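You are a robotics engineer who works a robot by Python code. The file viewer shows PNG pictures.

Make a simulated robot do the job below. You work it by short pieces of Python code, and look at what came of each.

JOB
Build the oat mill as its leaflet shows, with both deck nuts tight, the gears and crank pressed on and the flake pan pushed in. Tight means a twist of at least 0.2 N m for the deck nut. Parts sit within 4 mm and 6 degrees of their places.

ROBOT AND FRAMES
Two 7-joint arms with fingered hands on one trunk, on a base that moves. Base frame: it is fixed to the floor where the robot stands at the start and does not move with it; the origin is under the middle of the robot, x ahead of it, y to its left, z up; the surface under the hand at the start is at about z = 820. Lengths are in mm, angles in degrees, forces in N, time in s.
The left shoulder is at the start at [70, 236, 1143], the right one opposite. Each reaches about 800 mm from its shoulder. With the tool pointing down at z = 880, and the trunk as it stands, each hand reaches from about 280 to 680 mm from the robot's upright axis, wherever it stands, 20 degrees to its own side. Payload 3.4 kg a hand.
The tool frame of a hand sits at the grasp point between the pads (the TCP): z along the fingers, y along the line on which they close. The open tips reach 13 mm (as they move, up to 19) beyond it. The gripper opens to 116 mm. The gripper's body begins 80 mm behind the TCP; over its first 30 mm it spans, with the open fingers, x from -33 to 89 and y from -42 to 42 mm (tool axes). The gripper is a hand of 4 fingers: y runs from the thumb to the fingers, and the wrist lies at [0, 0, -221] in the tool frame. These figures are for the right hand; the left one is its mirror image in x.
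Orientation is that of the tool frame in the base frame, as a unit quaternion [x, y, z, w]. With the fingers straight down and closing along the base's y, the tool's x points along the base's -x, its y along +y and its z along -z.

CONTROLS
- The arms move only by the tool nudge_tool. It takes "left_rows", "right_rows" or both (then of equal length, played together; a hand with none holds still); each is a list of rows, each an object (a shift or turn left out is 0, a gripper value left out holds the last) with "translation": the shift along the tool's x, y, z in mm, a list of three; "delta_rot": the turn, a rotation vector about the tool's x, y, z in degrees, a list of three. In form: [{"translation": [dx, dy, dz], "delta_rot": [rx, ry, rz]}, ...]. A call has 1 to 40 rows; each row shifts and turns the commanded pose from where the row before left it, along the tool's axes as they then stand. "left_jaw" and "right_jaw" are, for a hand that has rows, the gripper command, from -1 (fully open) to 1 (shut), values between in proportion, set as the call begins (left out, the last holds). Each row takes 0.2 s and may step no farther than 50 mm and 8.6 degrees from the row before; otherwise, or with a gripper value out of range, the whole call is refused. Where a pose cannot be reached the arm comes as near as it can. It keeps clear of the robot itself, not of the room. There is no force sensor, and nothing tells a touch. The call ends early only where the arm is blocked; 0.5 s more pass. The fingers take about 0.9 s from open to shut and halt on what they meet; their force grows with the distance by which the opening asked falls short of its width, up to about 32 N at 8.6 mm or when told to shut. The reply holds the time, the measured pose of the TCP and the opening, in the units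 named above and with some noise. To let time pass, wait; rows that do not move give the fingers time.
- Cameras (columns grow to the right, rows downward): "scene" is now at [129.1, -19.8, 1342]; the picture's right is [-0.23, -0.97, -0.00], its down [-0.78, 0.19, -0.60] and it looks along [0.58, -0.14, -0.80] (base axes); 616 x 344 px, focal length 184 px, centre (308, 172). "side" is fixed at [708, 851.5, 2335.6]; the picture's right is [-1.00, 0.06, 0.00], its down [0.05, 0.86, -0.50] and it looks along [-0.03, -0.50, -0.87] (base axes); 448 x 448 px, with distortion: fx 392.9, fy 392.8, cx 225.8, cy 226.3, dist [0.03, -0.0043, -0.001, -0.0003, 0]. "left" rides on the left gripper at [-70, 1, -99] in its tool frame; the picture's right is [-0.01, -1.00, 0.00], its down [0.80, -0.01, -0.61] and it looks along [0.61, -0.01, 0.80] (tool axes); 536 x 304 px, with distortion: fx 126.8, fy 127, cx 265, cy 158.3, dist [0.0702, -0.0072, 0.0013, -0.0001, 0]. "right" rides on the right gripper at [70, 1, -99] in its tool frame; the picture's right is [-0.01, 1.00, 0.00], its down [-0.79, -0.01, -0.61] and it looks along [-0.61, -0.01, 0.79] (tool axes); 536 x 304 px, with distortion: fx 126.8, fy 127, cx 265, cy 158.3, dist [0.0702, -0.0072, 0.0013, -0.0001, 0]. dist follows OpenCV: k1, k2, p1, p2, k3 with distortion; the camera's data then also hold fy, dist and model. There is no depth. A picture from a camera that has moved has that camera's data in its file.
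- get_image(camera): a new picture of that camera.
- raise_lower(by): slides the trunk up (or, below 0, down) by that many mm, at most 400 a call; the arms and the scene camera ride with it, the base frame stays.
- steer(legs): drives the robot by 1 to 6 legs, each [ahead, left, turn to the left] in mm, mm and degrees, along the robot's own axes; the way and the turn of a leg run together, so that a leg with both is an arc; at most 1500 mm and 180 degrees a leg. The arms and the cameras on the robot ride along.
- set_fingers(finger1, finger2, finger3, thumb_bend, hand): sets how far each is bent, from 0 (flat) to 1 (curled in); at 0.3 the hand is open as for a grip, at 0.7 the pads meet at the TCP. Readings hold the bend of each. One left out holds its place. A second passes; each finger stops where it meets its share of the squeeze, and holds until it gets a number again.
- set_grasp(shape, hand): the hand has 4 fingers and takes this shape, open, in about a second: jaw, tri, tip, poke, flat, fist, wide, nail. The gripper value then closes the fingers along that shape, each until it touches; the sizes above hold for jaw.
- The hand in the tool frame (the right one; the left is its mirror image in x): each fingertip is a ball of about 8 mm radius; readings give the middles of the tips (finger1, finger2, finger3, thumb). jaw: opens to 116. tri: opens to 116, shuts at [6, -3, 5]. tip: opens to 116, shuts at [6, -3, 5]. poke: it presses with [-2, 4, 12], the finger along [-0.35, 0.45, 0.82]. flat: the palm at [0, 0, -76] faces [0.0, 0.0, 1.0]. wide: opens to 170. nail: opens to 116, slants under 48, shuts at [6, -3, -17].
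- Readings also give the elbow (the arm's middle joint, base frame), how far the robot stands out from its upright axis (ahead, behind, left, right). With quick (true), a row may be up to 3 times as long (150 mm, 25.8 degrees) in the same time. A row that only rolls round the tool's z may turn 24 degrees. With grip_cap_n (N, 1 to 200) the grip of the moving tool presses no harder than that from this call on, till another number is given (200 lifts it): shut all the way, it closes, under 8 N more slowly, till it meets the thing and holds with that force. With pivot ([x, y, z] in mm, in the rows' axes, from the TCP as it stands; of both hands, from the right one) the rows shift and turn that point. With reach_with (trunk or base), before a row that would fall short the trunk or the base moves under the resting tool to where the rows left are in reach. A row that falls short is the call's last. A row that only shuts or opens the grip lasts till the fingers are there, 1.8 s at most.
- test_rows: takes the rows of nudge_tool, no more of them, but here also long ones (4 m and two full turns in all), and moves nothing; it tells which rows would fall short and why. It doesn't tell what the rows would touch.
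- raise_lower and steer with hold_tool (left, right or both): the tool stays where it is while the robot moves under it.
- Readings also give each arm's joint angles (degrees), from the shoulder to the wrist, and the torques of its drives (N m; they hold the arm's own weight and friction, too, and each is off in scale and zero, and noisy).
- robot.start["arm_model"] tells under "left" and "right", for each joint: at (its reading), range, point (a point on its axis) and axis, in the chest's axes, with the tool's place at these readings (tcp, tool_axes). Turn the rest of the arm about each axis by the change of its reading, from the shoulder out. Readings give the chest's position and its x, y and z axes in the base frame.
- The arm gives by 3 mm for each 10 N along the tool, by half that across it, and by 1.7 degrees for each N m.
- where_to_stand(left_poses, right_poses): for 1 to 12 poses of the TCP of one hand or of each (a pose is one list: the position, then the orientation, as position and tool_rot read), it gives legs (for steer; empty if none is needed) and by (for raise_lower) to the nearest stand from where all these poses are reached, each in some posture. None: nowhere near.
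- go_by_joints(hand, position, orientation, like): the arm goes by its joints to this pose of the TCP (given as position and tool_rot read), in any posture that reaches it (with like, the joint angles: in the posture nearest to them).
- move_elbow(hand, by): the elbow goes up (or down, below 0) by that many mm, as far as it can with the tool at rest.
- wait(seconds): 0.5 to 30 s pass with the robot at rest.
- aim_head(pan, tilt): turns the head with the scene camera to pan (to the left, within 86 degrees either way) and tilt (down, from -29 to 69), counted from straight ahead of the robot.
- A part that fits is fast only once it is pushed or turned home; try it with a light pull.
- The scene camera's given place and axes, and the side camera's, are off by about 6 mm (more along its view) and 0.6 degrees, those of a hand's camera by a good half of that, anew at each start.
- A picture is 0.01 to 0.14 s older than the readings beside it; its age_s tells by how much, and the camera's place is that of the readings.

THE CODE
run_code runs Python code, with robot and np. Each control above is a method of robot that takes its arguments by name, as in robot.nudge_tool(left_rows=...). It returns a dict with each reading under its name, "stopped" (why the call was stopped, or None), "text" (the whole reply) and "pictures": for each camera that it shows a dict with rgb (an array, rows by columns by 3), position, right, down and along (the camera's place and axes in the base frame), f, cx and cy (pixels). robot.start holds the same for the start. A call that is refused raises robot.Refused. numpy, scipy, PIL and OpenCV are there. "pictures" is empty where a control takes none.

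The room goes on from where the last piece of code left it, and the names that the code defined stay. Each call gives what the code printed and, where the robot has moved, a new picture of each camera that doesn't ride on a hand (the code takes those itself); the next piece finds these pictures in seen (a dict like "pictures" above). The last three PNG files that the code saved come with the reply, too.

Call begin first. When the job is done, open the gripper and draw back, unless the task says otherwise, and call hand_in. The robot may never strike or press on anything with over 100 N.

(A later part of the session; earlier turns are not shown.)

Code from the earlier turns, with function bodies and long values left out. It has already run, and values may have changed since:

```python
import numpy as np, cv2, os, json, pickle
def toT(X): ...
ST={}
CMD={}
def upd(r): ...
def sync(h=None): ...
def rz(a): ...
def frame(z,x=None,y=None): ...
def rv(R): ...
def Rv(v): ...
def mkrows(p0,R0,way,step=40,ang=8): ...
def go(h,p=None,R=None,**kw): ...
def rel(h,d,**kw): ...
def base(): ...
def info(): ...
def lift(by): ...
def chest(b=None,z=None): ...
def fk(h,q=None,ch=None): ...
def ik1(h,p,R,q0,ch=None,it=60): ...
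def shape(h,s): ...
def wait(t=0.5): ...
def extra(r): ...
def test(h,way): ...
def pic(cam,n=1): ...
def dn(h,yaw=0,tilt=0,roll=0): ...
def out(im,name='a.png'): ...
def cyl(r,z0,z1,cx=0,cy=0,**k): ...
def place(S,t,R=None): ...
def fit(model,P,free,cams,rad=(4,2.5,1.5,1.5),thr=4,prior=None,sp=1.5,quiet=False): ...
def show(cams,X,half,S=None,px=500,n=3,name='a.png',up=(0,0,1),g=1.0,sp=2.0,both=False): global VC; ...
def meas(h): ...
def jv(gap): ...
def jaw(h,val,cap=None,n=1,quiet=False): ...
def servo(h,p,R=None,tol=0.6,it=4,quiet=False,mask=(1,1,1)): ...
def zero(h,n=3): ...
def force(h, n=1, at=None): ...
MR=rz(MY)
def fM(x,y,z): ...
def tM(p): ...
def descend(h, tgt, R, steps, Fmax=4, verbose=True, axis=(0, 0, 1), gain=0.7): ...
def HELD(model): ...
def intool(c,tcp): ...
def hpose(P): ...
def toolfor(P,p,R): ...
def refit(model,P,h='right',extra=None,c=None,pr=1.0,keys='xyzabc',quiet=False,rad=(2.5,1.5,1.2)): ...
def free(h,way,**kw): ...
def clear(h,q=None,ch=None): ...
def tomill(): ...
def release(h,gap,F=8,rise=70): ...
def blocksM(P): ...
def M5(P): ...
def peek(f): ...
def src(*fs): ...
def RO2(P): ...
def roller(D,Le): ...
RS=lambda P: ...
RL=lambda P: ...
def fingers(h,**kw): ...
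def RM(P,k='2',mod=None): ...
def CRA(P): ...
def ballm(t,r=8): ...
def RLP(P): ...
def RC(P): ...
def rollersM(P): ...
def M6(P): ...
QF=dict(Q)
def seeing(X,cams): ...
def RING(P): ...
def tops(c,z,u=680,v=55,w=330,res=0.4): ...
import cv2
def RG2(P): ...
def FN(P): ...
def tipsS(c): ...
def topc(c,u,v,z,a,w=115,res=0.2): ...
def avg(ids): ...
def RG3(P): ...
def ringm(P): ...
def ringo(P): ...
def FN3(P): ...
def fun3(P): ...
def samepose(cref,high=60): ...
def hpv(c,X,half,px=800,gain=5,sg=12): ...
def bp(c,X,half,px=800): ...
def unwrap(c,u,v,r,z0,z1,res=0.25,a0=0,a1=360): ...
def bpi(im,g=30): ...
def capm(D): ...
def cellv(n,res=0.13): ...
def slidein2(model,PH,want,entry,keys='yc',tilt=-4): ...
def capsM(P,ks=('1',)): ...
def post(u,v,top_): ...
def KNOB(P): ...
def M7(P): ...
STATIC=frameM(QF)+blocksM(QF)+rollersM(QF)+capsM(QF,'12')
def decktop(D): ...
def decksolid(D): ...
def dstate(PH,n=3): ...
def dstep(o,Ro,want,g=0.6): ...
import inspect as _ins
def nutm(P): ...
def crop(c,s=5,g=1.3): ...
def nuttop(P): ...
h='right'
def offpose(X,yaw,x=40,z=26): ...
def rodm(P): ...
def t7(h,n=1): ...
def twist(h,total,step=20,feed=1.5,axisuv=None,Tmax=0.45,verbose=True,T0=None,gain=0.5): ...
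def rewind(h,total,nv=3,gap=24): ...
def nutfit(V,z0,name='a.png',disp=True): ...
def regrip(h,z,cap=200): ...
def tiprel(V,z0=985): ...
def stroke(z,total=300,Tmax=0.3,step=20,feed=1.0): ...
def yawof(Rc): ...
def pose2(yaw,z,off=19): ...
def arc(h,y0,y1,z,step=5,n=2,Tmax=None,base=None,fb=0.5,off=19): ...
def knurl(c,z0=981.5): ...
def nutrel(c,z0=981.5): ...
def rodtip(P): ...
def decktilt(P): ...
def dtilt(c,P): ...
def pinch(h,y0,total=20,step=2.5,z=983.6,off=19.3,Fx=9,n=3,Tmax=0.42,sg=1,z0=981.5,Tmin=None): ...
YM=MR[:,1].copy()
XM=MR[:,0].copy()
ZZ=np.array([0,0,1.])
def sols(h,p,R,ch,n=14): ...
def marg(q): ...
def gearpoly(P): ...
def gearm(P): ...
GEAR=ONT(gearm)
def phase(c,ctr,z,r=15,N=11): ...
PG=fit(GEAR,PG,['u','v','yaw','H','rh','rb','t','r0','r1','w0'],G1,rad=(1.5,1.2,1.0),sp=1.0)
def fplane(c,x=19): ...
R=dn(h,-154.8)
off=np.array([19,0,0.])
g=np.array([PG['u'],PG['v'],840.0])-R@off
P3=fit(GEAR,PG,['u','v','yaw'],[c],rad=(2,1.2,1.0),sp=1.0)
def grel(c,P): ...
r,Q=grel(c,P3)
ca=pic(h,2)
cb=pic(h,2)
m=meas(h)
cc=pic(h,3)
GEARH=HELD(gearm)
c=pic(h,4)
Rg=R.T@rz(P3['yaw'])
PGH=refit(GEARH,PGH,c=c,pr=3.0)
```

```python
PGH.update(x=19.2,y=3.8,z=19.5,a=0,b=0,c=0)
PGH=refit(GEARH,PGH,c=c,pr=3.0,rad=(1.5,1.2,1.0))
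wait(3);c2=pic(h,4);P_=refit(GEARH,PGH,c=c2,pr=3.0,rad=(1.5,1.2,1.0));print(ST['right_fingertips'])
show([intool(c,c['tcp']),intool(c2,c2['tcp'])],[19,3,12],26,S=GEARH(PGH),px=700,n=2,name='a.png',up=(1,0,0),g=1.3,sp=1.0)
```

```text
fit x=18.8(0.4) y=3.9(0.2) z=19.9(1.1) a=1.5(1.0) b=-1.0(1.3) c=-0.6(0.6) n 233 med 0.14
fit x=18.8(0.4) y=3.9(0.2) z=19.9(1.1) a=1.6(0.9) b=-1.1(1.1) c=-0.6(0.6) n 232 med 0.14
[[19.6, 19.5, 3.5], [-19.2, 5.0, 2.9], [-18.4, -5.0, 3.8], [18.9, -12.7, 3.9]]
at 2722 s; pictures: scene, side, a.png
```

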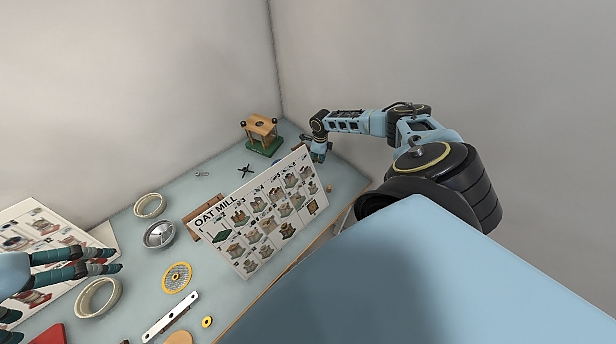

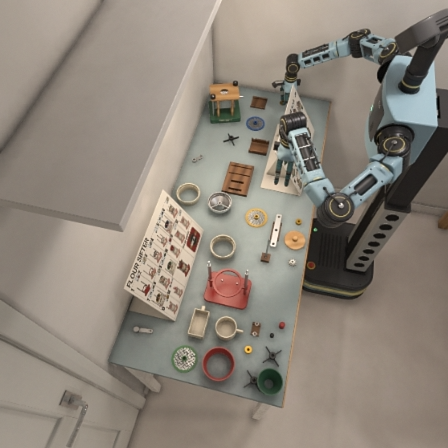

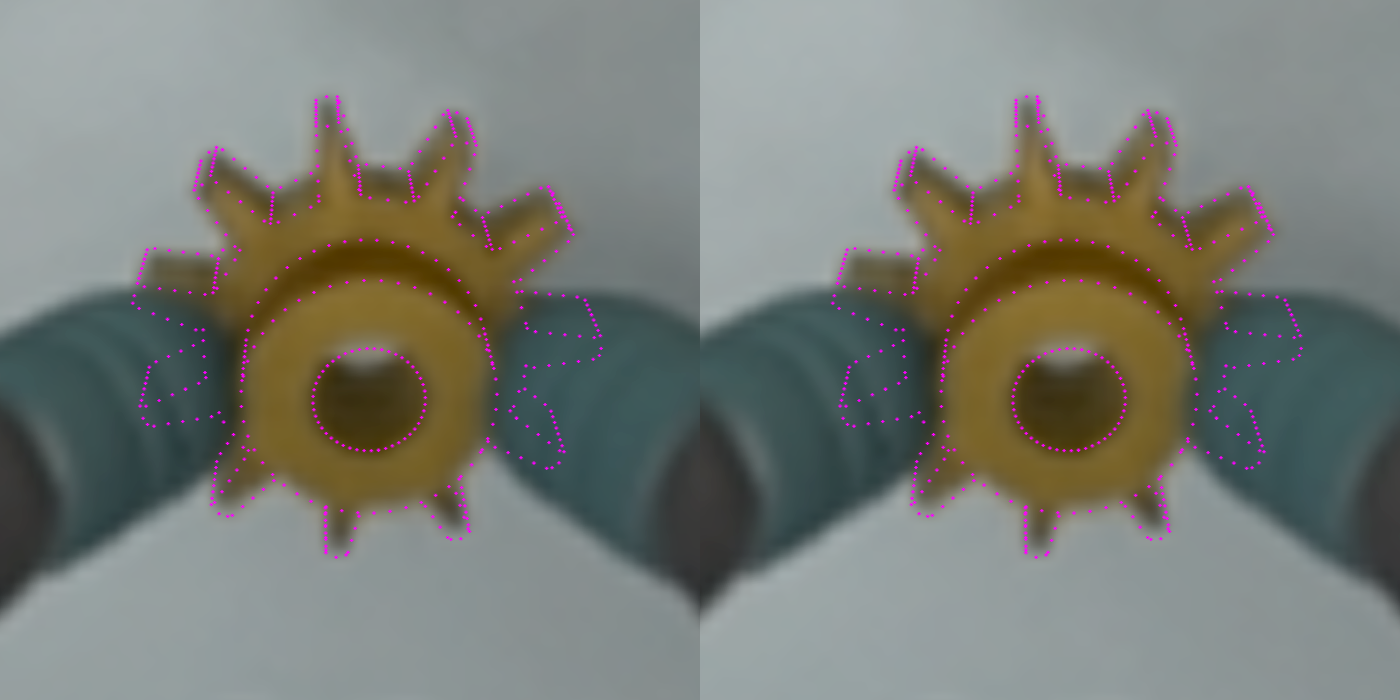

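```python
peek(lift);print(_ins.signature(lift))
def RHp(pitch,roll=0): # pitch 90 = horizontal along +yM, camera on top
    a=np.radians(pitch);z=np.sin(a)*YM-np.cos(a)*ZZ;x=np.cos(a)*YM+np.sin(a)*ZZ
    return frame(z,x=x)@rz(roll)
def simpath(h,way,q,ch,start):
    rows,poses=mkrows(*start,way,30,8);worst={};okk=True;mm=999
    for p,R in poses:
        q,ok=ik1(h,p,R,q,ch);okk&=ok;mm=min(mm,marg(q))
        for k,v in clear(h,q,ch).items(): worst[k]=min(worst.get(k,1e9),v)
    print(okk,q.round(0),'margin %.0f'%mm,worst,'elbow',fk(h,q,ch)[2][3].round(0));return q
sync(h);q=np.array(ST['right_joint angles']);b=base();st=CMD[h]
wa=[(np.array([520,-590,950.]),RHp(0)),(np.array([600,-575,950.]),RHp(40))]
q=simpath(h,wa,q,chest(b,1363),st)
for z in (1330,1300,1270,1240,1210): q,ok=ik1(h,*wa[-1],q,chest(b,z));print(z,ok,q.round(0),clear(h,q,chest(b,z)))
wb=[(np.array(fM(-15,-175,95)),RHp(70)),(np.array(fM(-15,-150,68)),RHp(90)),(np.array(fM(-15,-70,68)),RHp(90))]
q2=simpath(h,wb,q,chest(b,1210),wa[-1])
```

```text
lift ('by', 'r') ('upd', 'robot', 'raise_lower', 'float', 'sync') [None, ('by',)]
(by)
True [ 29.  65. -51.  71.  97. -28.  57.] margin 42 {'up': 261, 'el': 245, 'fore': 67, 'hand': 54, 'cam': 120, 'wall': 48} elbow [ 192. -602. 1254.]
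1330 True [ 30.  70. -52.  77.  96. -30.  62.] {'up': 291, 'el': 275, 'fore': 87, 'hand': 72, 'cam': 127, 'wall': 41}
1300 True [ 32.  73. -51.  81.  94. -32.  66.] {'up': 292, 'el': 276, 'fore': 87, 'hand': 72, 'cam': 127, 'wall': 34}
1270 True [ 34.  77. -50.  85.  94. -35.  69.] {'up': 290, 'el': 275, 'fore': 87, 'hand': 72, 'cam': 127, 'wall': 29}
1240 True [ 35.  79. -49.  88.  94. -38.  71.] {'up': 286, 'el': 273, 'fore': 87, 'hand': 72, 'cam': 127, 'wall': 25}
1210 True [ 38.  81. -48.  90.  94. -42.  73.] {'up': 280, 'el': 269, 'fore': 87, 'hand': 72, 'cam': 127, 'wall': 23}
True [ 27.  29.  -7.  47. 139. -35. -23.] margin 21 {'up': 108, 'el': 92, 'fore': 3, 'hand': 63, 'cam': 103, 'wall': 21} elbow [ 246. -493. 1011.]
at 2722 s; pictures: none, as the robot has not moved
```

```python
def steps(h,way,lim=12,step=25,**kw):
    for x in way:
        free(h,[x],step=step,**kw);cl=clear(h);print(ST[h+'_joint angles'],cl,'el',toT(ST[h+'_elbow']).round(0))
        if min(cl.values())<lim: raise RuntimeError('close')
steps(h,wa)
r=upd(robot.raise_lower(by=-140.0,hold_tool='right'));print(extra(r));wait();sync();info();print(clear(h),clear('left'))
```

```text
[47.0, 64.2, -64.9, 72.7, 77.1, -70.7, 78.8] {'up': 270, 'el': 254, 'fore': 89, 'hand': 57, 'cam': 120, 'wall': 54} el [ 228. -600. 1275.]
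[29.6, 66.5, -53.8, 72.3, 98.4, -26.7, 57.5] {'up': 289, 'el': 274, 'fore': 87, 'hand': 72, 'cam': 128, 'wall': 47} el [ 194. -606. 1259.]

base [  35.1 -131.6    1.1] chest z 1222.8 travel [-730.0, 210.0] t 2728.5
left [ 432.2   97.7 1059.2] z [-0.004, -0.001, -1.0] x [1.0, 0.013, -0.004] elbow [ 253.4  331.1 1185.8] q [71.8, 59.0, -58.7, 121.1, 90.0, -108.0, -30.8] gap 116.2 jaw
right [ 603.3 -577.4  950.1] z [0.611, 0.206, -0.765] x [0.726, 0.241, 0.645] elbow [ 166.8 -633.3 1188.6] q [38.7, 81.7, -51.3, 90.1, 94.5, -38.5, 73.2] gap 9.3 jaw
{'up': 283, 'el': 272, 'fore': 86, 'hand': 72, 'cam': 128, 'wall': 21} {'up': 211, 'el': 196, 'fore': 210, 'hand': 132, 'cam': 195, 'wall': 596}
at 2729 s; pictures: scene, side
```

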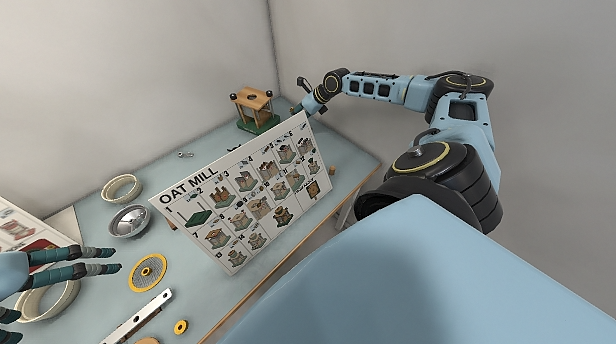

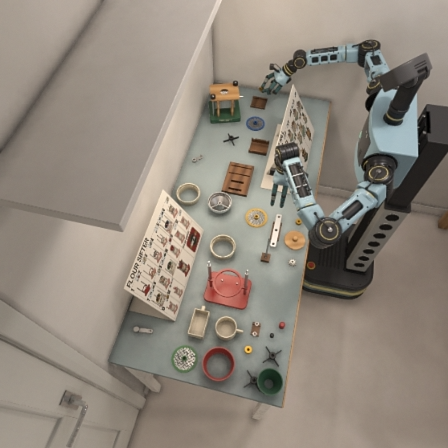

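```python
pA=np.array([600,-575,950.]);pB=np.array(fM(-15,-165,75))
wb=[(pA+(pB-pA)*t,RHp(40+50*t)) for t in (0.25,0.5,0.75,1.0)]
print(test(h,wb));steps(h,wb,lim=10)
c=pic(h,3);P_=refit(GEARH,PGH,c=c,pr=3.0,rad=(1.5,1.2,1.0))
out(cv2.resize(c['rgb'][::-1,::-1] if False else c['rgb'],None,fx=3,fy=3,interpolation=cv2.INTER_CUBIC),'a.png')
```

```text
every row is in reach
True
[30.6, 83.9, -51.7, 92.2, 109.6, -19.0, 58.9] {'up': 291, 'el': 282, 'fore': 85, 'hand': 70, 'cam': 113, 'wall': 19} el [ 158. -634. 1188.]
[6.9, 77.0, -29.7, 89.5, 146.7, -10.7, 14.9] {'up': 282, 'el': 271, 'fore': 83, 'hand': 72, 'cam': 107, 'wall': 25} el [ 153. -631. 1152.]
[-3.7, 54.0, -5.4, 83.5, 141.5, -19.0, -1.4] {'up': 243, 'el': 228, 'fore': 75, 'hand': 70, 'cam': 106, 'wall': 60} el [ 133. -586. 1063.]
[1.3, 34.9, 4.9, 72.2, 142.3, -33.0, -19.9] {'up': 190, 'el': 175, 'fore': 53, 'hand': 73, 'cam': 109, 'wall': 67} el [ 150. -523. 1000.]
fit x=18.5(0.6) y=3.4(0.3) z=20.2(1.6) a=5.4(1.8) b=-3.1(2.3) c=-2.1(0.9) n 200 med 0.21
at 2732 s; pictures: scene, side, a.png
```

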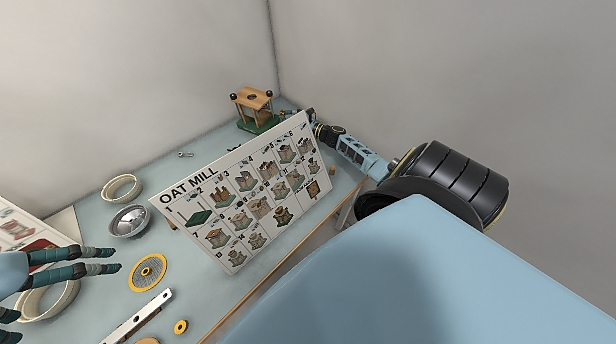

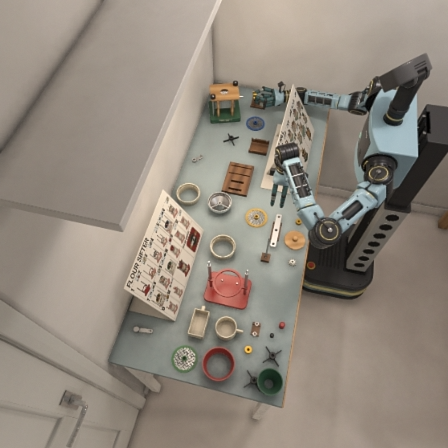

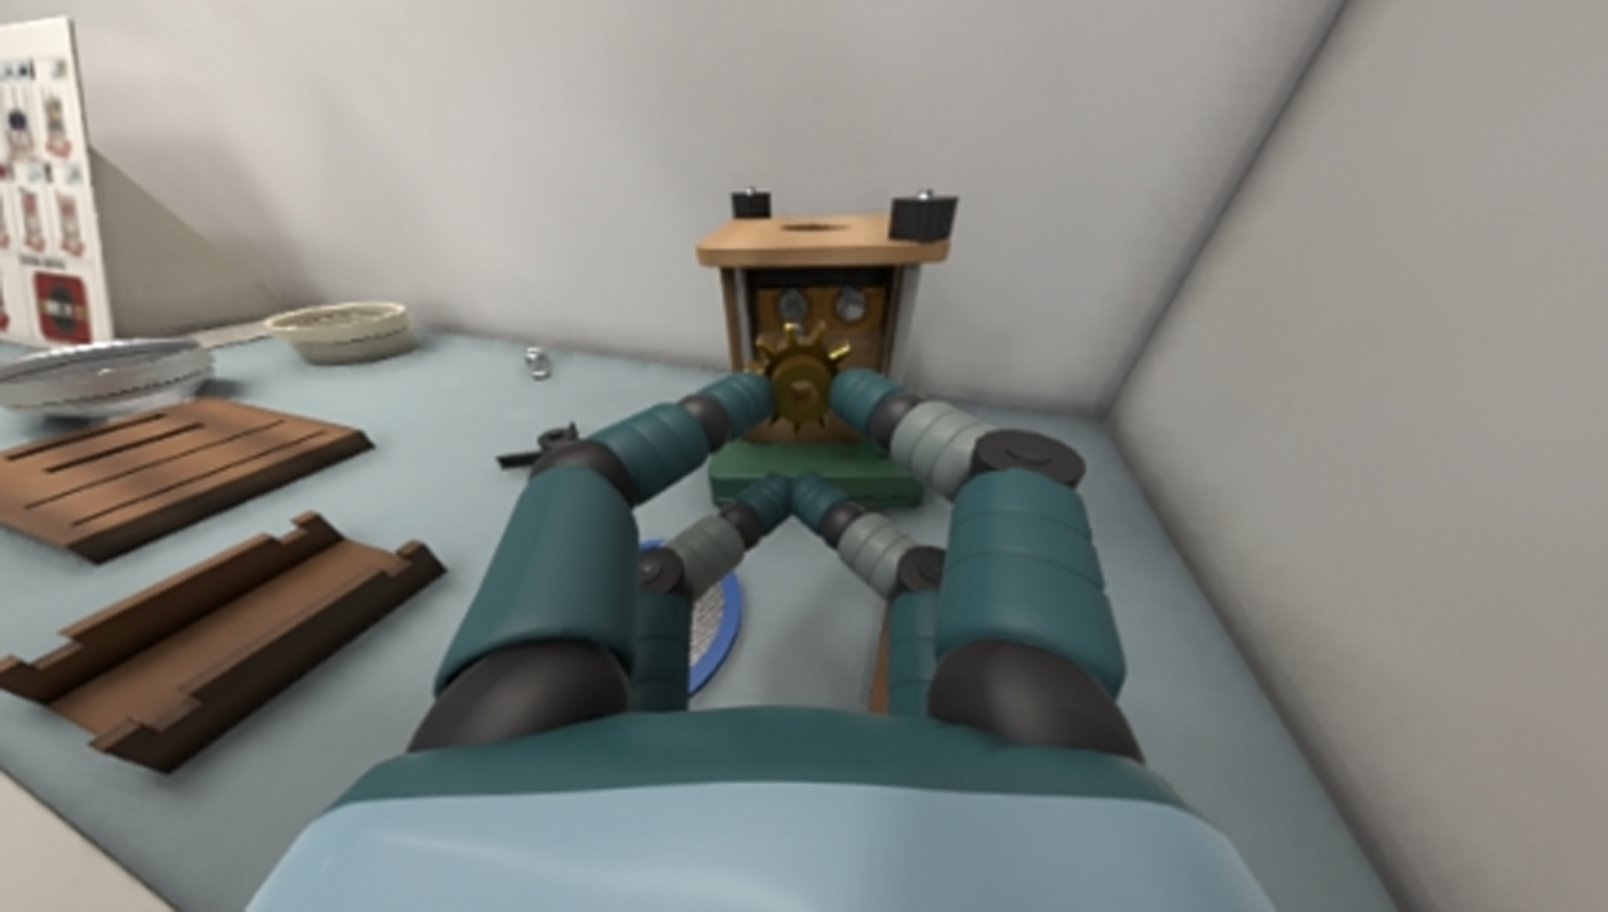

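```python
sync('left');w=[(np.array([400,235,1075.]),None)];print(test('left',w));free('left',w)
def shiftbase(u,v,hd,hold='right'):
    b=base();d=rz(b[2]).T@np.array([u-b[0],v-b[1],0])
    r=upd(robot.steer(legs=[[float(d[0]),float(d[1]),float(hd-b[2])]],hold_tool=hold));print(extra(r),r.get('stopped'));wait();sync();print('base',base(),ST[hold+'_joint angles'],clear(hold),'el',toT(ST[hold+'_elbow']).round(0))
shiftbase(45,-185,0);shiftbase(55,-235,0);info()
```

```text
every row is in reach
True
 None
base [  45.3 -185.5   -0.1] [-1.8, 31.0, 1.7, 81.9, 138.4, -25.1, -18.6] {'up': 202, 'el': 186, 'fore': 60, 'hand': 71, 'cam': 108, 'wall': 69} el [ 136. -564.  990.]
 None
base [  52.6 -234.     0.7] [-5.3, 27.7, -0.7, 89.7, 135.4, -18.8, -18.5] {'up': 214, 'el': 198, 'fore': 66, 'hand': 72, 'cam': 108, 'wall': 58} el [ 133. -597.  977.]
base [  52.6 -234.     0.7] chest z 1224.3 travel [-731.0, 209.0] t 2738.8
left [ 425.6  128.6 1075.5] z [-0.004, -0.001, -1.0] x [1.0, -0.001, -0.004] elbow [ 163.5  272.9 1227.3] q [69.4, 86.5, -55.0, 121.1, 96.6, -102.9, -55.4] gap 116.2 jaw
right [ 642.3 -535.1  924.8] z [0.947, 0.321, -0.003] x [0.003, -0.0, 1.0] elbow [ 132.5 -596.8  977. ] q [-5.3, 27.7, -0.7, 89.7, 135.4, -18.8, -18.5] gap 9.2 jaw
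at 2739 s; pictures: scene, side
```

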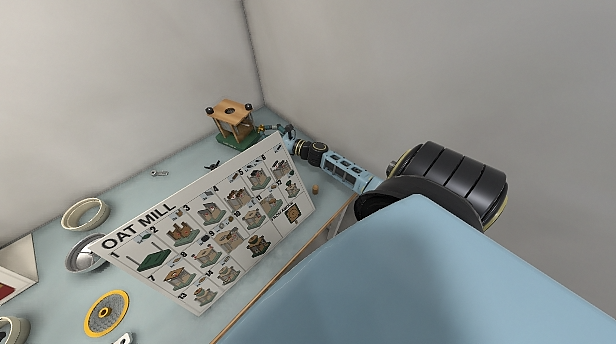

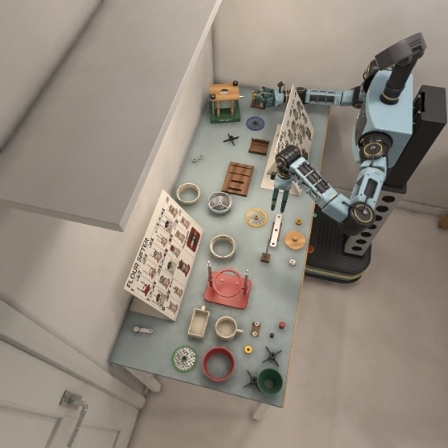

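```python
SVs=[]
for pm in ((-50,-150,70),(-15,-150,58),(22,-150,70),(-15,-150,100)):
    steps(h,[(np.array(fM(*pm)),RHp(90))],step=12);SVs.append(pic(h,3))
print(QF)
DKS=lambda: decktilt(dict(x=0,y=0,dz=0,t=0,s=0,w=0))
show(SVs,fM(0,-70,87),42,S=STATIC+DKS(),px=480,n=4,name='a.png',g=1.5,both=True)
```

```text
[-4.4, 24.3, -3.5, 90.6, 132.8, -15.8, -19.5] {'up': 203, 'el': 187, 'fore': 36, 'hand': 44, 'cam': 96, 'wall': 74} el [ 136. -582.  974.]
[-1.1, 23.7, -0.2, 82.6, 133.4, -22.6, -20.9] {'up': 191, 'el': 175, 'fore': 60, 'hand': 79, 'cam': 123, 'wall': 71} el [ 152. -580.  973.]
[1.9, 27.4, 1.0, 79.1, 133.6, -25.4, -17.8] {'up': 191, 'el': 175, 'fore': 89, 'hand': 112, 'cam': 147, 'wall': 36} el [ 163. -596.  985.]
[-2.7, 30.9, -3.1, 91.3, 133.7, -15.3, -13.6] {'up': 213, 'el': 197, 'fore': 67, 'hand': 71, 'cam': 108, 'wall': 46} el [ 143. -605.  987.]
{'u': 803.8908783569397, 'v': -499.6289501008458, 'yaw': -71.47132546934758, 'a': 69.97381746313711, 'b': 79.70174962471903, 'rc': 10, 'zt': 849.9818200169641, 'sl': 30.79549503082752, 'sw': 5.445261270894476, 'sy': 36.01393470475425, 'rr': 3.7233799434004635, 'zr': 983.3918743462831, 'rx': 41.766696424408565, 'ry': 59.67323117526088, 'tx': 54.428798925856825, 'tw': -0.32838624461721955, 'th': 4.63986096558894, 'te': 'none', 'x1': -0.3, 'x2': 0.1, 'y1': 35.8, 'y2': -36.4, 'zg1': 108.3158691160623, 'zg2': 109.24206777857943, 'yg1': -1.4085334597175967, 'yg2': -0.6716115411522519, 'zb1': 75.37516546471015, 'zb2': 74.7275807666381, 'rx2': 15.156899823556945, 'ry2': 0.7690420322221392, 'rz2': 87.06522114001123, 'ra2': 0, 'rb2': -0.3492753733603201, 'rx1': -14.988460653555505, 'ry1': -0.46723528423406063, 'rz1': 87.1240954819671, 'ra1': 0, 'rb1': -0.17737940458500603, 'zc1': 96.4, 'tc1': 0, 'zc2': 96.6, 'tc2': 0}
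at 2744 s; pictures: scene, side, a.png
```

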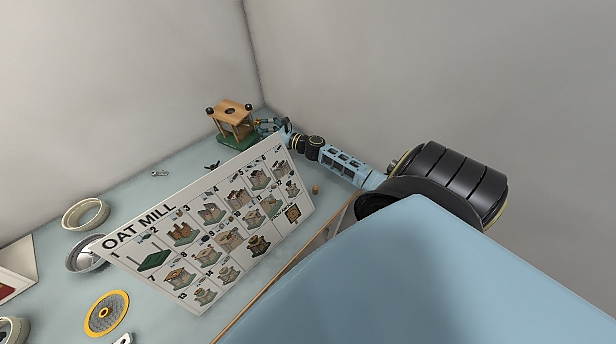

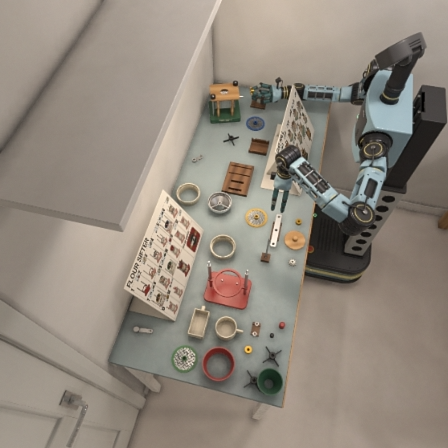

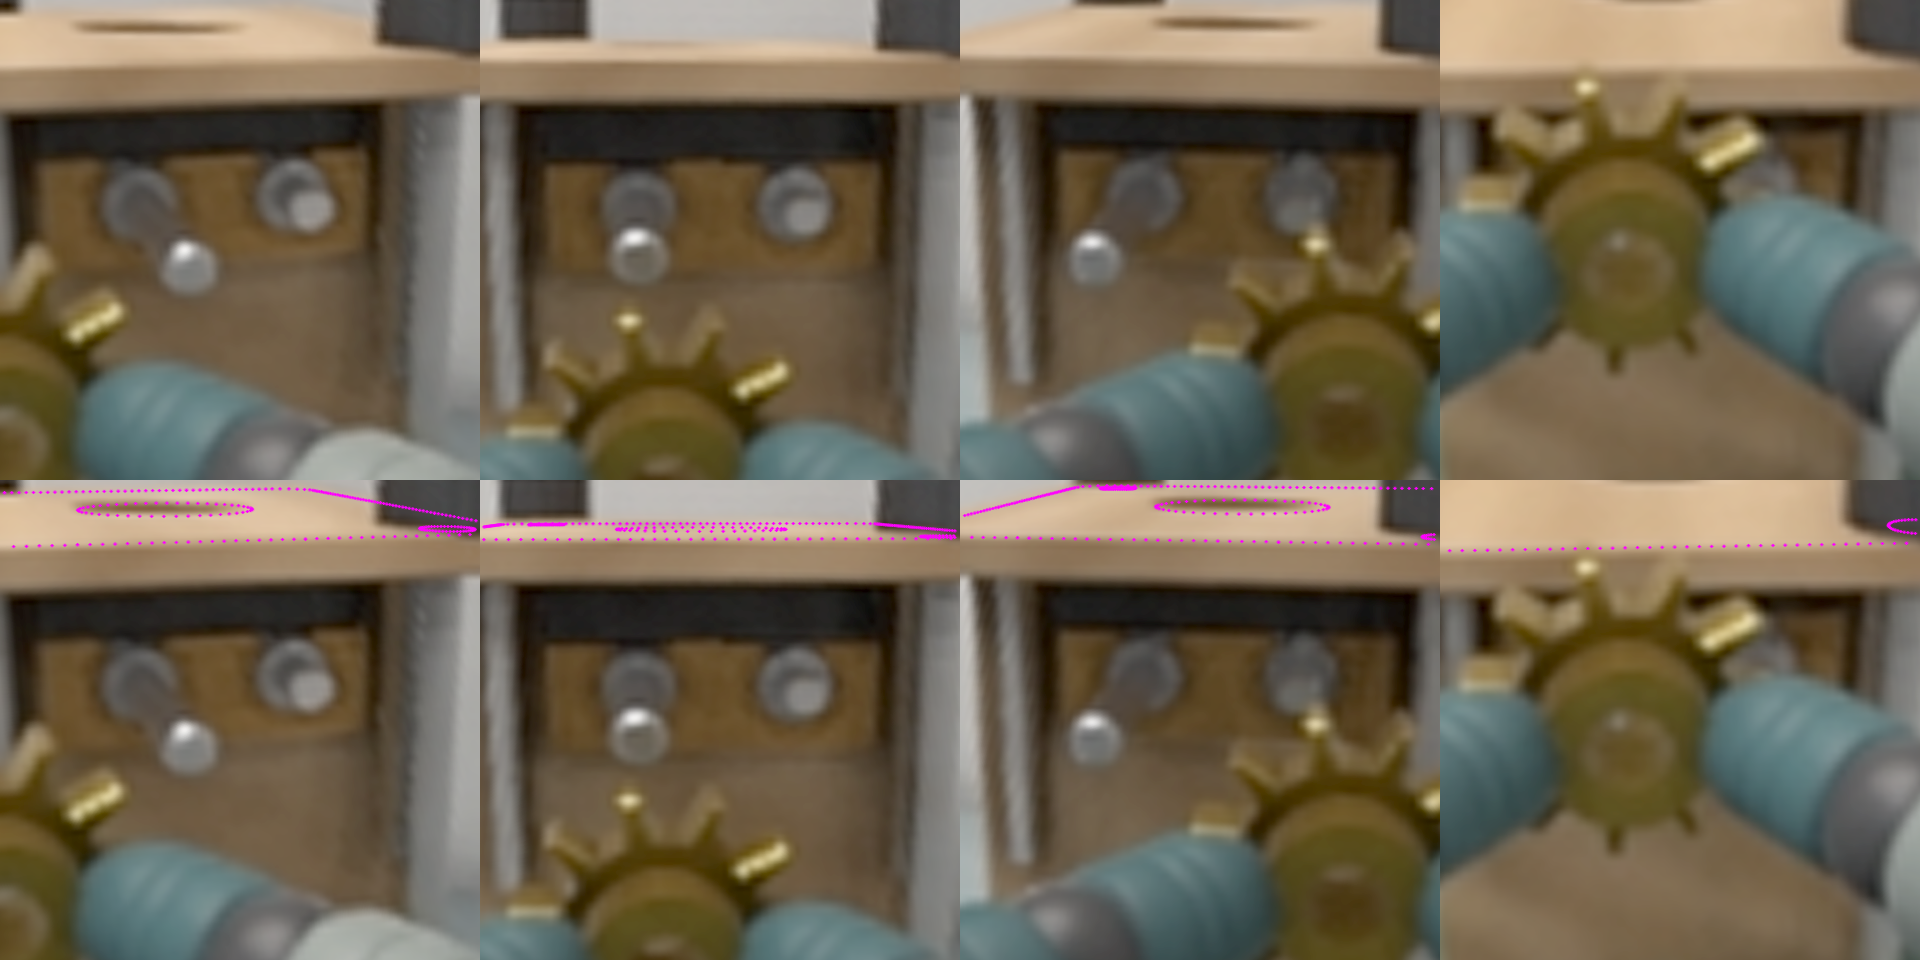

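```python
RYM=np.c_[XM,ZZ,-YM]  # part z = outward (-yM)
print(np.linalg.det(RYM))
def atM(S,x,y,z): return place(S,np.array(fM(x,y,z)),RYM)
def shafts(P):
    return atM([cyl(P['r'],-(P['yc1']-P['y1']),-0.6)],P['x1'],P['y1'],P['z1'])+atM([cyl(P['rc'],-2.5,0)],P['x1'],P['yc1'],P['z1'])+atM([cyl(P['r'],-(P['yc2']-P['y2']),-0.6)],P['x2'],P['y2'],P['z2'])+atM([cyl(P['rc'],-2.5,0)],P['x2'],P['yc2'],P['z2'])
PS=dict(x1=-15,y1=-93.5,z1=87.1,yc1=-49.6,x2=15.2,y2=-60.5,z2=87.1,yc2=-49.6,r=3.9,rc=7)
PS=fit(shafts,PS,['x1','z1','x2','z2','y1','r','rc'],SVs[:3],rad=(2,1.5,1.0),sp=1.0,prior={'y1':2})
for c in SVs[:3]: fit(shafts,PS,['x1','z1','x2','z2'],[c],rad=(1.5,1.0),sp=1.0)
show(SVs[:3],fM(0,-70,87),30,S=shafts(PS),px=600,n=3,name='a.png',g=1.5)
```

```text
1.0
fit x1=-14.0(0.2) z1=89.3(0.2) x2=16.3(0.2) z2=89.5(0.2) y1=-92.3(1.0) r=3.8(0.1) rc=6.8(0.2) n 923 med 0.15
fit x1=-13.8(0.3) z1=89.2(0.3) x2=16.2(0.3) z2=89.4(0.3) n 333 med 0.12
fit x1=-14.2(0.3) z1=89.2(0.3) x2=16.2(0.3) z2=89.6(0.3) n 285 med 0.16
fit x1=-13.8(0.3) z1=89.6(0.3) x2=16.8(0.4) z2=90.1(0.5) n 297 med 0.11
at 2744 s; pictures: a.png
```

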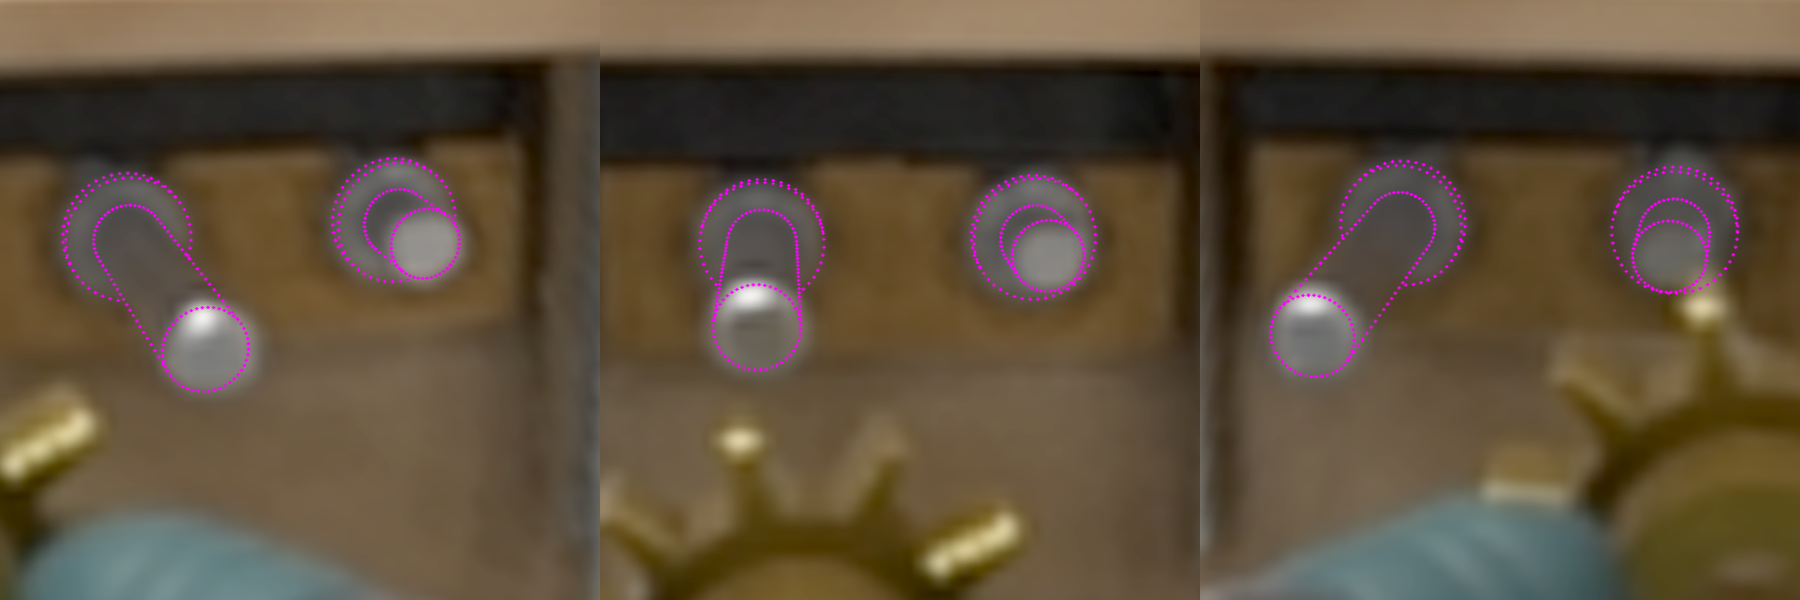

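```python
Vt=[intool(c,c['tcp']) for c in SVs[:3]]
PG2=fit(GEARH,PGH,list('xyzabc'),Vt,rad=(1.5,1.2,1.0),prior={k:3 for k in 'xyzabc'},sp=1.0)
for v in Vt: fit(GEARH,PGH,list('xyabc'),[v],rad=(1.5,1.2,1.0),prior={k:3 for k in 'xyzabc'},sp=1.0)
c0=intool(c2,c2['tcp'])
show([c0]+Vt[:2],[19,3,12],24,S=GEARH(PGH),px=600,n=3,name='a.png',up=(1,0,0),g=1.4,sp=1.0,both=True)
```

```text
fit x=19.0(0.3) y=3.6(0.2) z=20.8(0.9) a=3.6(1.1) b=-0.0(1.0) c=-2.7(0.5) n 809 med 0.15
fit x=19.2(0.3) y=3.6(0.3) a=4.4(1.8) b=-0.6(1.5) c=-2.7(0.8) n 279 med 0.2
fit x=19.2(0.4) y=3.6(0.3) a=3.3(1.9) b=-0.7(1.8) c=-2.5(1.0) n 263 med 0.15
fit x=19.2(0.4) y=3.7(0.4) a=2.2(2.3) b=-0.4(1.8) c=-2.1(1.0) n 228 med 0.16
at 2744 s; pictures: a.png
```

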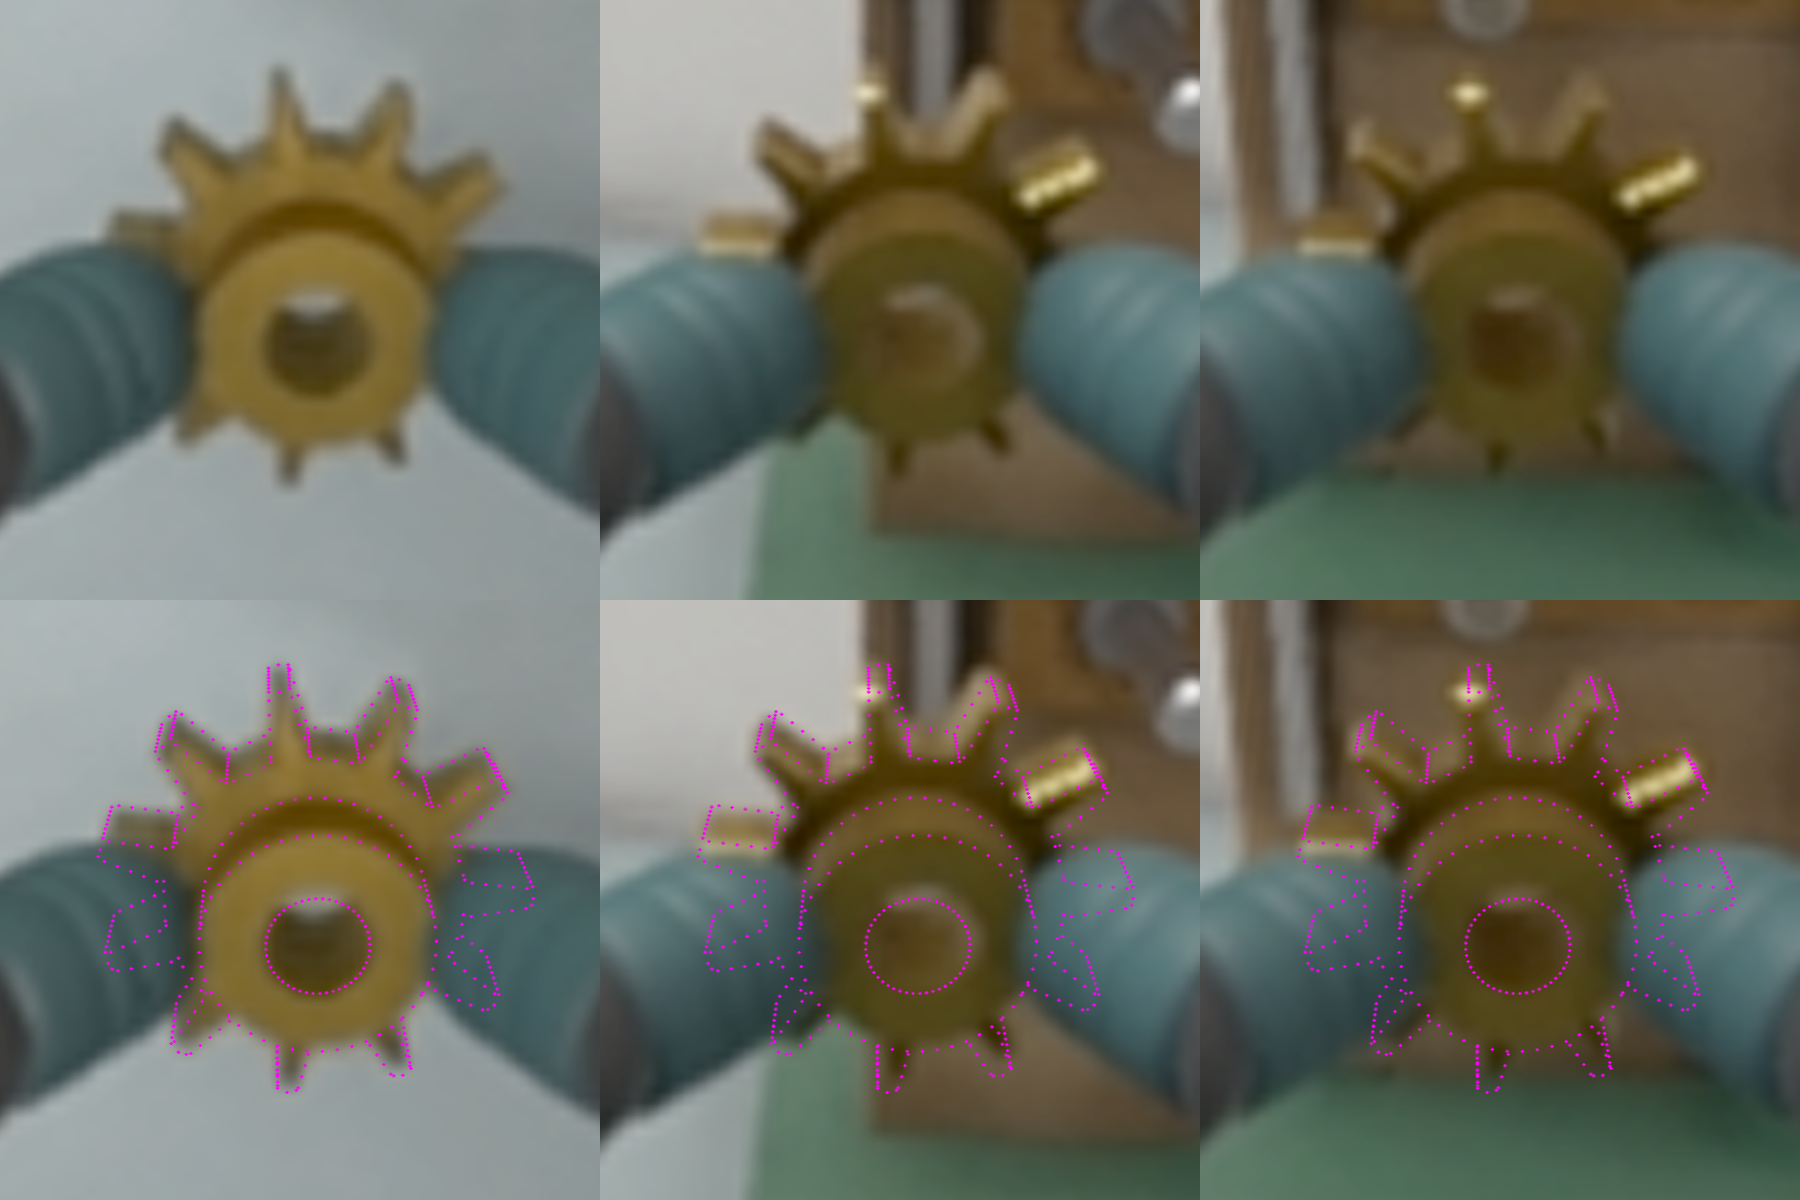

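```python
PGH.update(x=19.0,y=3.7,z=20.0,a=2.3,b=-0.5,c=-2.3)
def aimH(PH,xm,ym,zm,roll=0):
    R=RHp(90,roll)@Rv([-PH['a'],-PH['b'],0]);t=np.array([PH['x'],PH['y'],PH['z']])
    return np.array(fM(xm,ym,zm))-R@t,R
def hstate(PH,n=1):
    m=meas(h);X=np.array(tM(m[0]+m[1]@np.array([PH['x'],PH['y'],PH['z']])));F=MR.T@force(h,n);return X,F
def advance(PH,xm,zm,ys,roll=0,Fmax=5,Flat=5,gain=0.6,n=1):
    for y in ys:
        p,R=aimH(PH,xm,y,zm,roll);m=meas(h);e=MR.T@(p-m[0]);er=rv(R@m[1].T)
        go(h,CMD[h][0]+MR@np.array([gain*e[0],e[1],gain*e[2]]),Rv(0.5*er)@CMD[h][1],step=4,tol=15)
        X,F=hstate(PH,n);print('y',y,'front',X,'F',F,'cmd %.1f'%((CMD[h][0]-meas(h)[0])@YM))
        if -F[1]>Fmax or np.hypot(F[0],F[2])>Flat: print('stop');return False
    return True
try: print(tM(np.array(fM(1,2,3))))
except Exception as e: print(e)
x1,z1=-14.0,89.2
p,R=aimH(PGH,x1,-112,z1);steps(h,[(p,R)],step=10);servo(h,*aimH(PGH,x1,-106,z1),tol=0.6);rel(h,YM*3,step=3);zero(h)
ok=advance(PGH,x1,z1,[-100,-97,-95,-93.5,-92,-90.5,-89,-87],Fmax=4.5)
c=pic(h,3);out(crop(c,8),'a.png')
```

```text
[1. 2. 3.]
[1.4, 23.3, -2.6, 83.9, 131.7, -17.7, -19.1] {'up': 180, 'el': 164, 'fore': 46, 'hand': 69, 'cam': 123, 'wall': 79} el [ 160. -574.  974.]
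servo right [ 678.5 -522.4  917.5] e [0.4 0.1 2.5] [-0.2  0.  -0.1] n 4
y -100 front [ -13.7 -100.2   88.5] F [ 0.2  1.3 -0.2] cmd -0.2
y -97 front [-13.4 -96.9  88.9] F [-0.1 -3.1  0.3] cmd -0.3
y -95 front [-13.9 -95.3  89. ] F [-0.6 -2.7  0.7] cmd -0.0
y -93.5 front [-13.8 -94.   88.9] F [-0.2 -2.3  0.2] cmd 0.4
y -92 front [-13.1 -91.6  89.7] F [ 0.1 -3.6 -0.9] cmd 0.0
y -90.5 front [-14.9 -90.6  90.3] F [-0.2 -4.1 -0.9] cmd 0.1
y -89 front [-16.  -88.5  89.2] F [ 0.3 -2.2 -1.1] cmd -0.3
y -87 front [-14.4 -87.   90.6] F [-0.5 -3.6 -0.7] cmd -0.4
at 2756 s; pictures: scene, side, a.png
```

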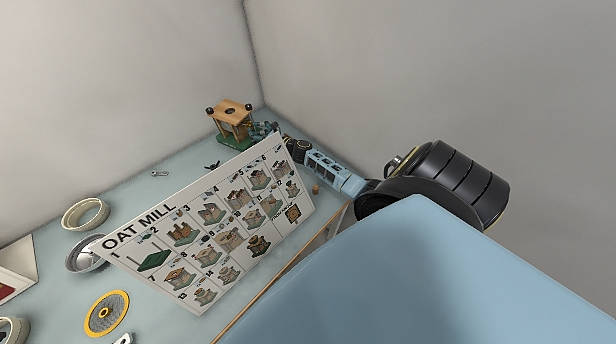

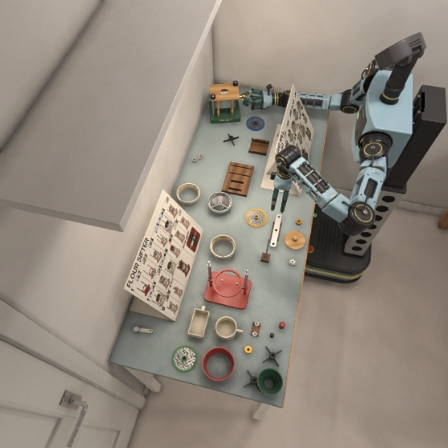

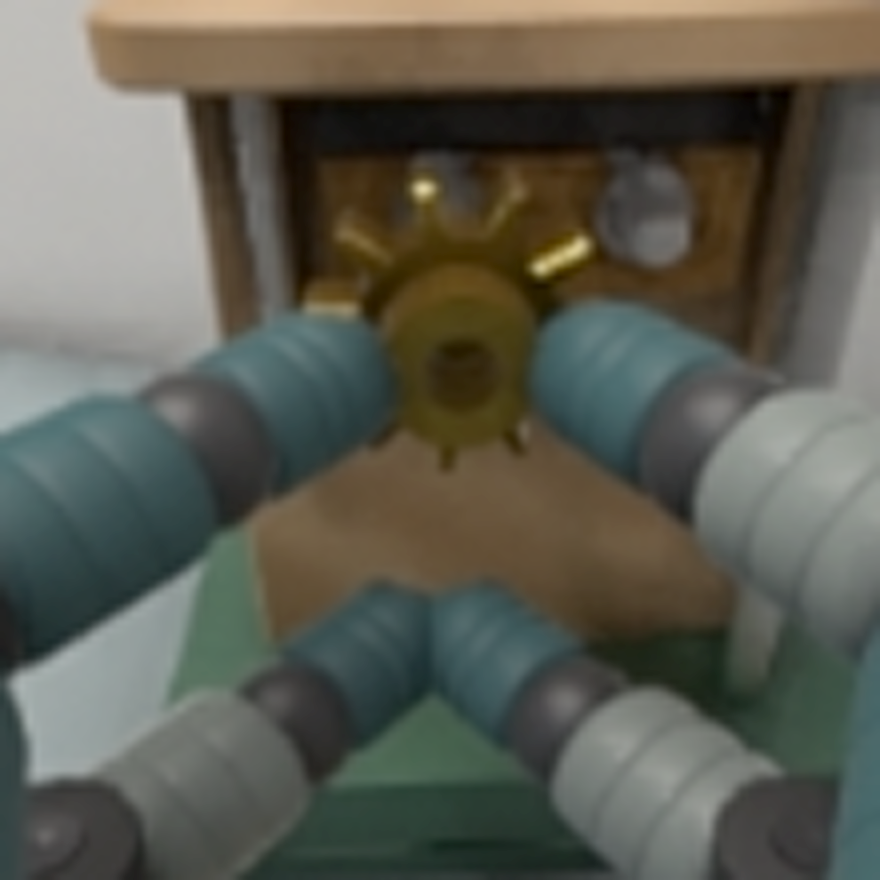

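```python
ok=advance(PGH,x1,z1,[-85,-83,-80,-77,-74,-71,-68,-65,-62],Fmax=7,gain=0.4)
c=pic(h,3);out(crop(c,8),'a.png');print(clear(h))
```

```text
y -85 front [-12.9 -85.6  88.6] F [-0.5 -5.1 -0.1] cmd 0.1
y -83 front [-13.4 -82.6  90.6] F [-0.5 -3.4 -0.7] cmd -0.3
y -80 front [-13.4 -80.5  89.8] F [-0.6 -6.1  0.1] cmd 0.2
y -77 front [-15.  -77.   88.9] F [-0.3 -5.6  1. ] cmd 0.2
y -74 front [-14.5 -73.2  89.1] F [-0.4 -5.3  2.3] cmd -0.7
y -71 front [-13.9 -72.5  88.3] F [-1.2 -5.6  1.6] cmd 0.7
y -68 front [-14.2 -68.5  88.4] F [-1.4 -6.2  0.3] cmd 1.3
y -65 front [-12.6 -63.8  88.7] F [-2.6 -6.8  0.5] cmd 0.1
y -62 front [-13.8 -62.7  88.6] F [-1.4 -7.4  0.4] cmd 0.8
stop
{'up': 136, 'el': 120, 'fore': 27, 'hand': 87, 'cam': 158, 'wall': 96}
at 2762 s; pictures: scene, side, a.png
```

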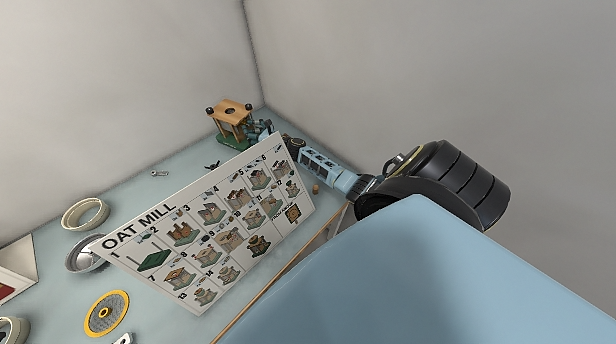

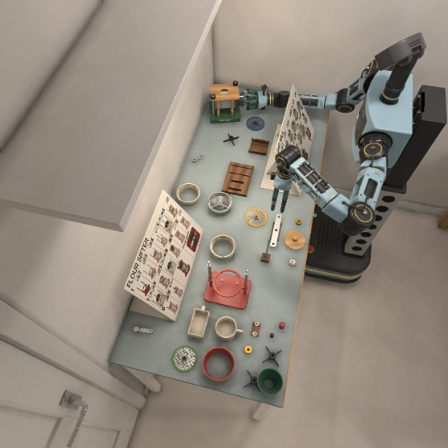

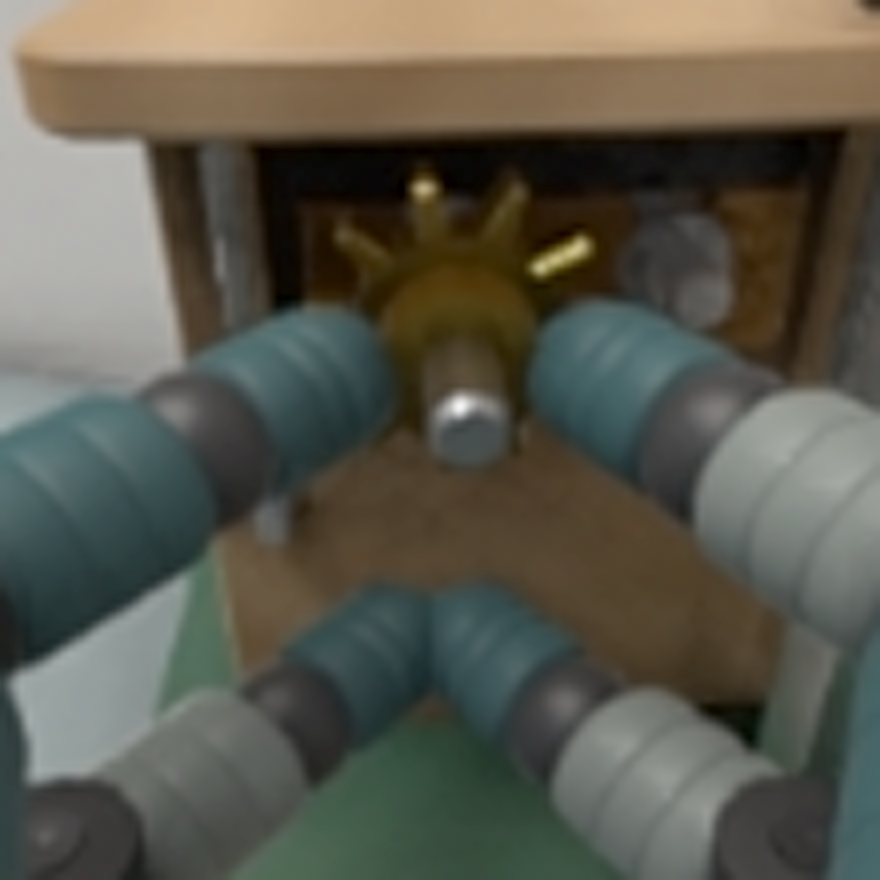

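```python
zero(h)
ok=advance(PGH,x1,89.0,[-60,-58,-56,-54.5,-53,-52,-51,-50,-49,-48],Fmax=7,gain=0.4,n=2)
c=pic(h,3);out(crop(c,8),'a.png');print(clear(h))
```

```text
y -60 front [-13.7 -59.9  88.9] F [-0.5 -1.5  0.3] cmd 0.3
y -58 front [-12.8 -57.8  89. ] F [-1.2 -1.6  0.3] cmd 0.1
y -56 front [-13.8 -57.3  88.1] F [-1.8 -2.3  1.7] cmd 1.2
y -54.5 front [-14.5 -53.9  89.1] F [ 0.8 -0.   0.6] cmd 0.9
y -53 front [-14.  -51.9  88.6] F [ 0.8 -0.8  0.2] cmd -0.4
y -52 front [-14.3 -52.2  88.2] F [ 1.  -0.8  0.2] cmd -0.1
y -51 front [-14.4 -51.   88.9] F [ 0.3 -1.1 -0.4] cmd -0.3
y -50 front [-13.2 -49.5  89. ] F [-0.4 -1.9 -1.2] cmd -0.7
y -49 front [-13.8 -49.2  90.3] F [ 0.6 -1.1 -0.9] cmd -0.4
y -48 front [-13.7 -48.9  90.3] F [ 0.3 -2.7 -1.1] cmd 0.4
{'up': 125, 'el': 110, 'fore': 21, 'hand': 93, 'cam': 165, 'wall': 103}
at 2774 s; pictures: scene, side, a.png
```

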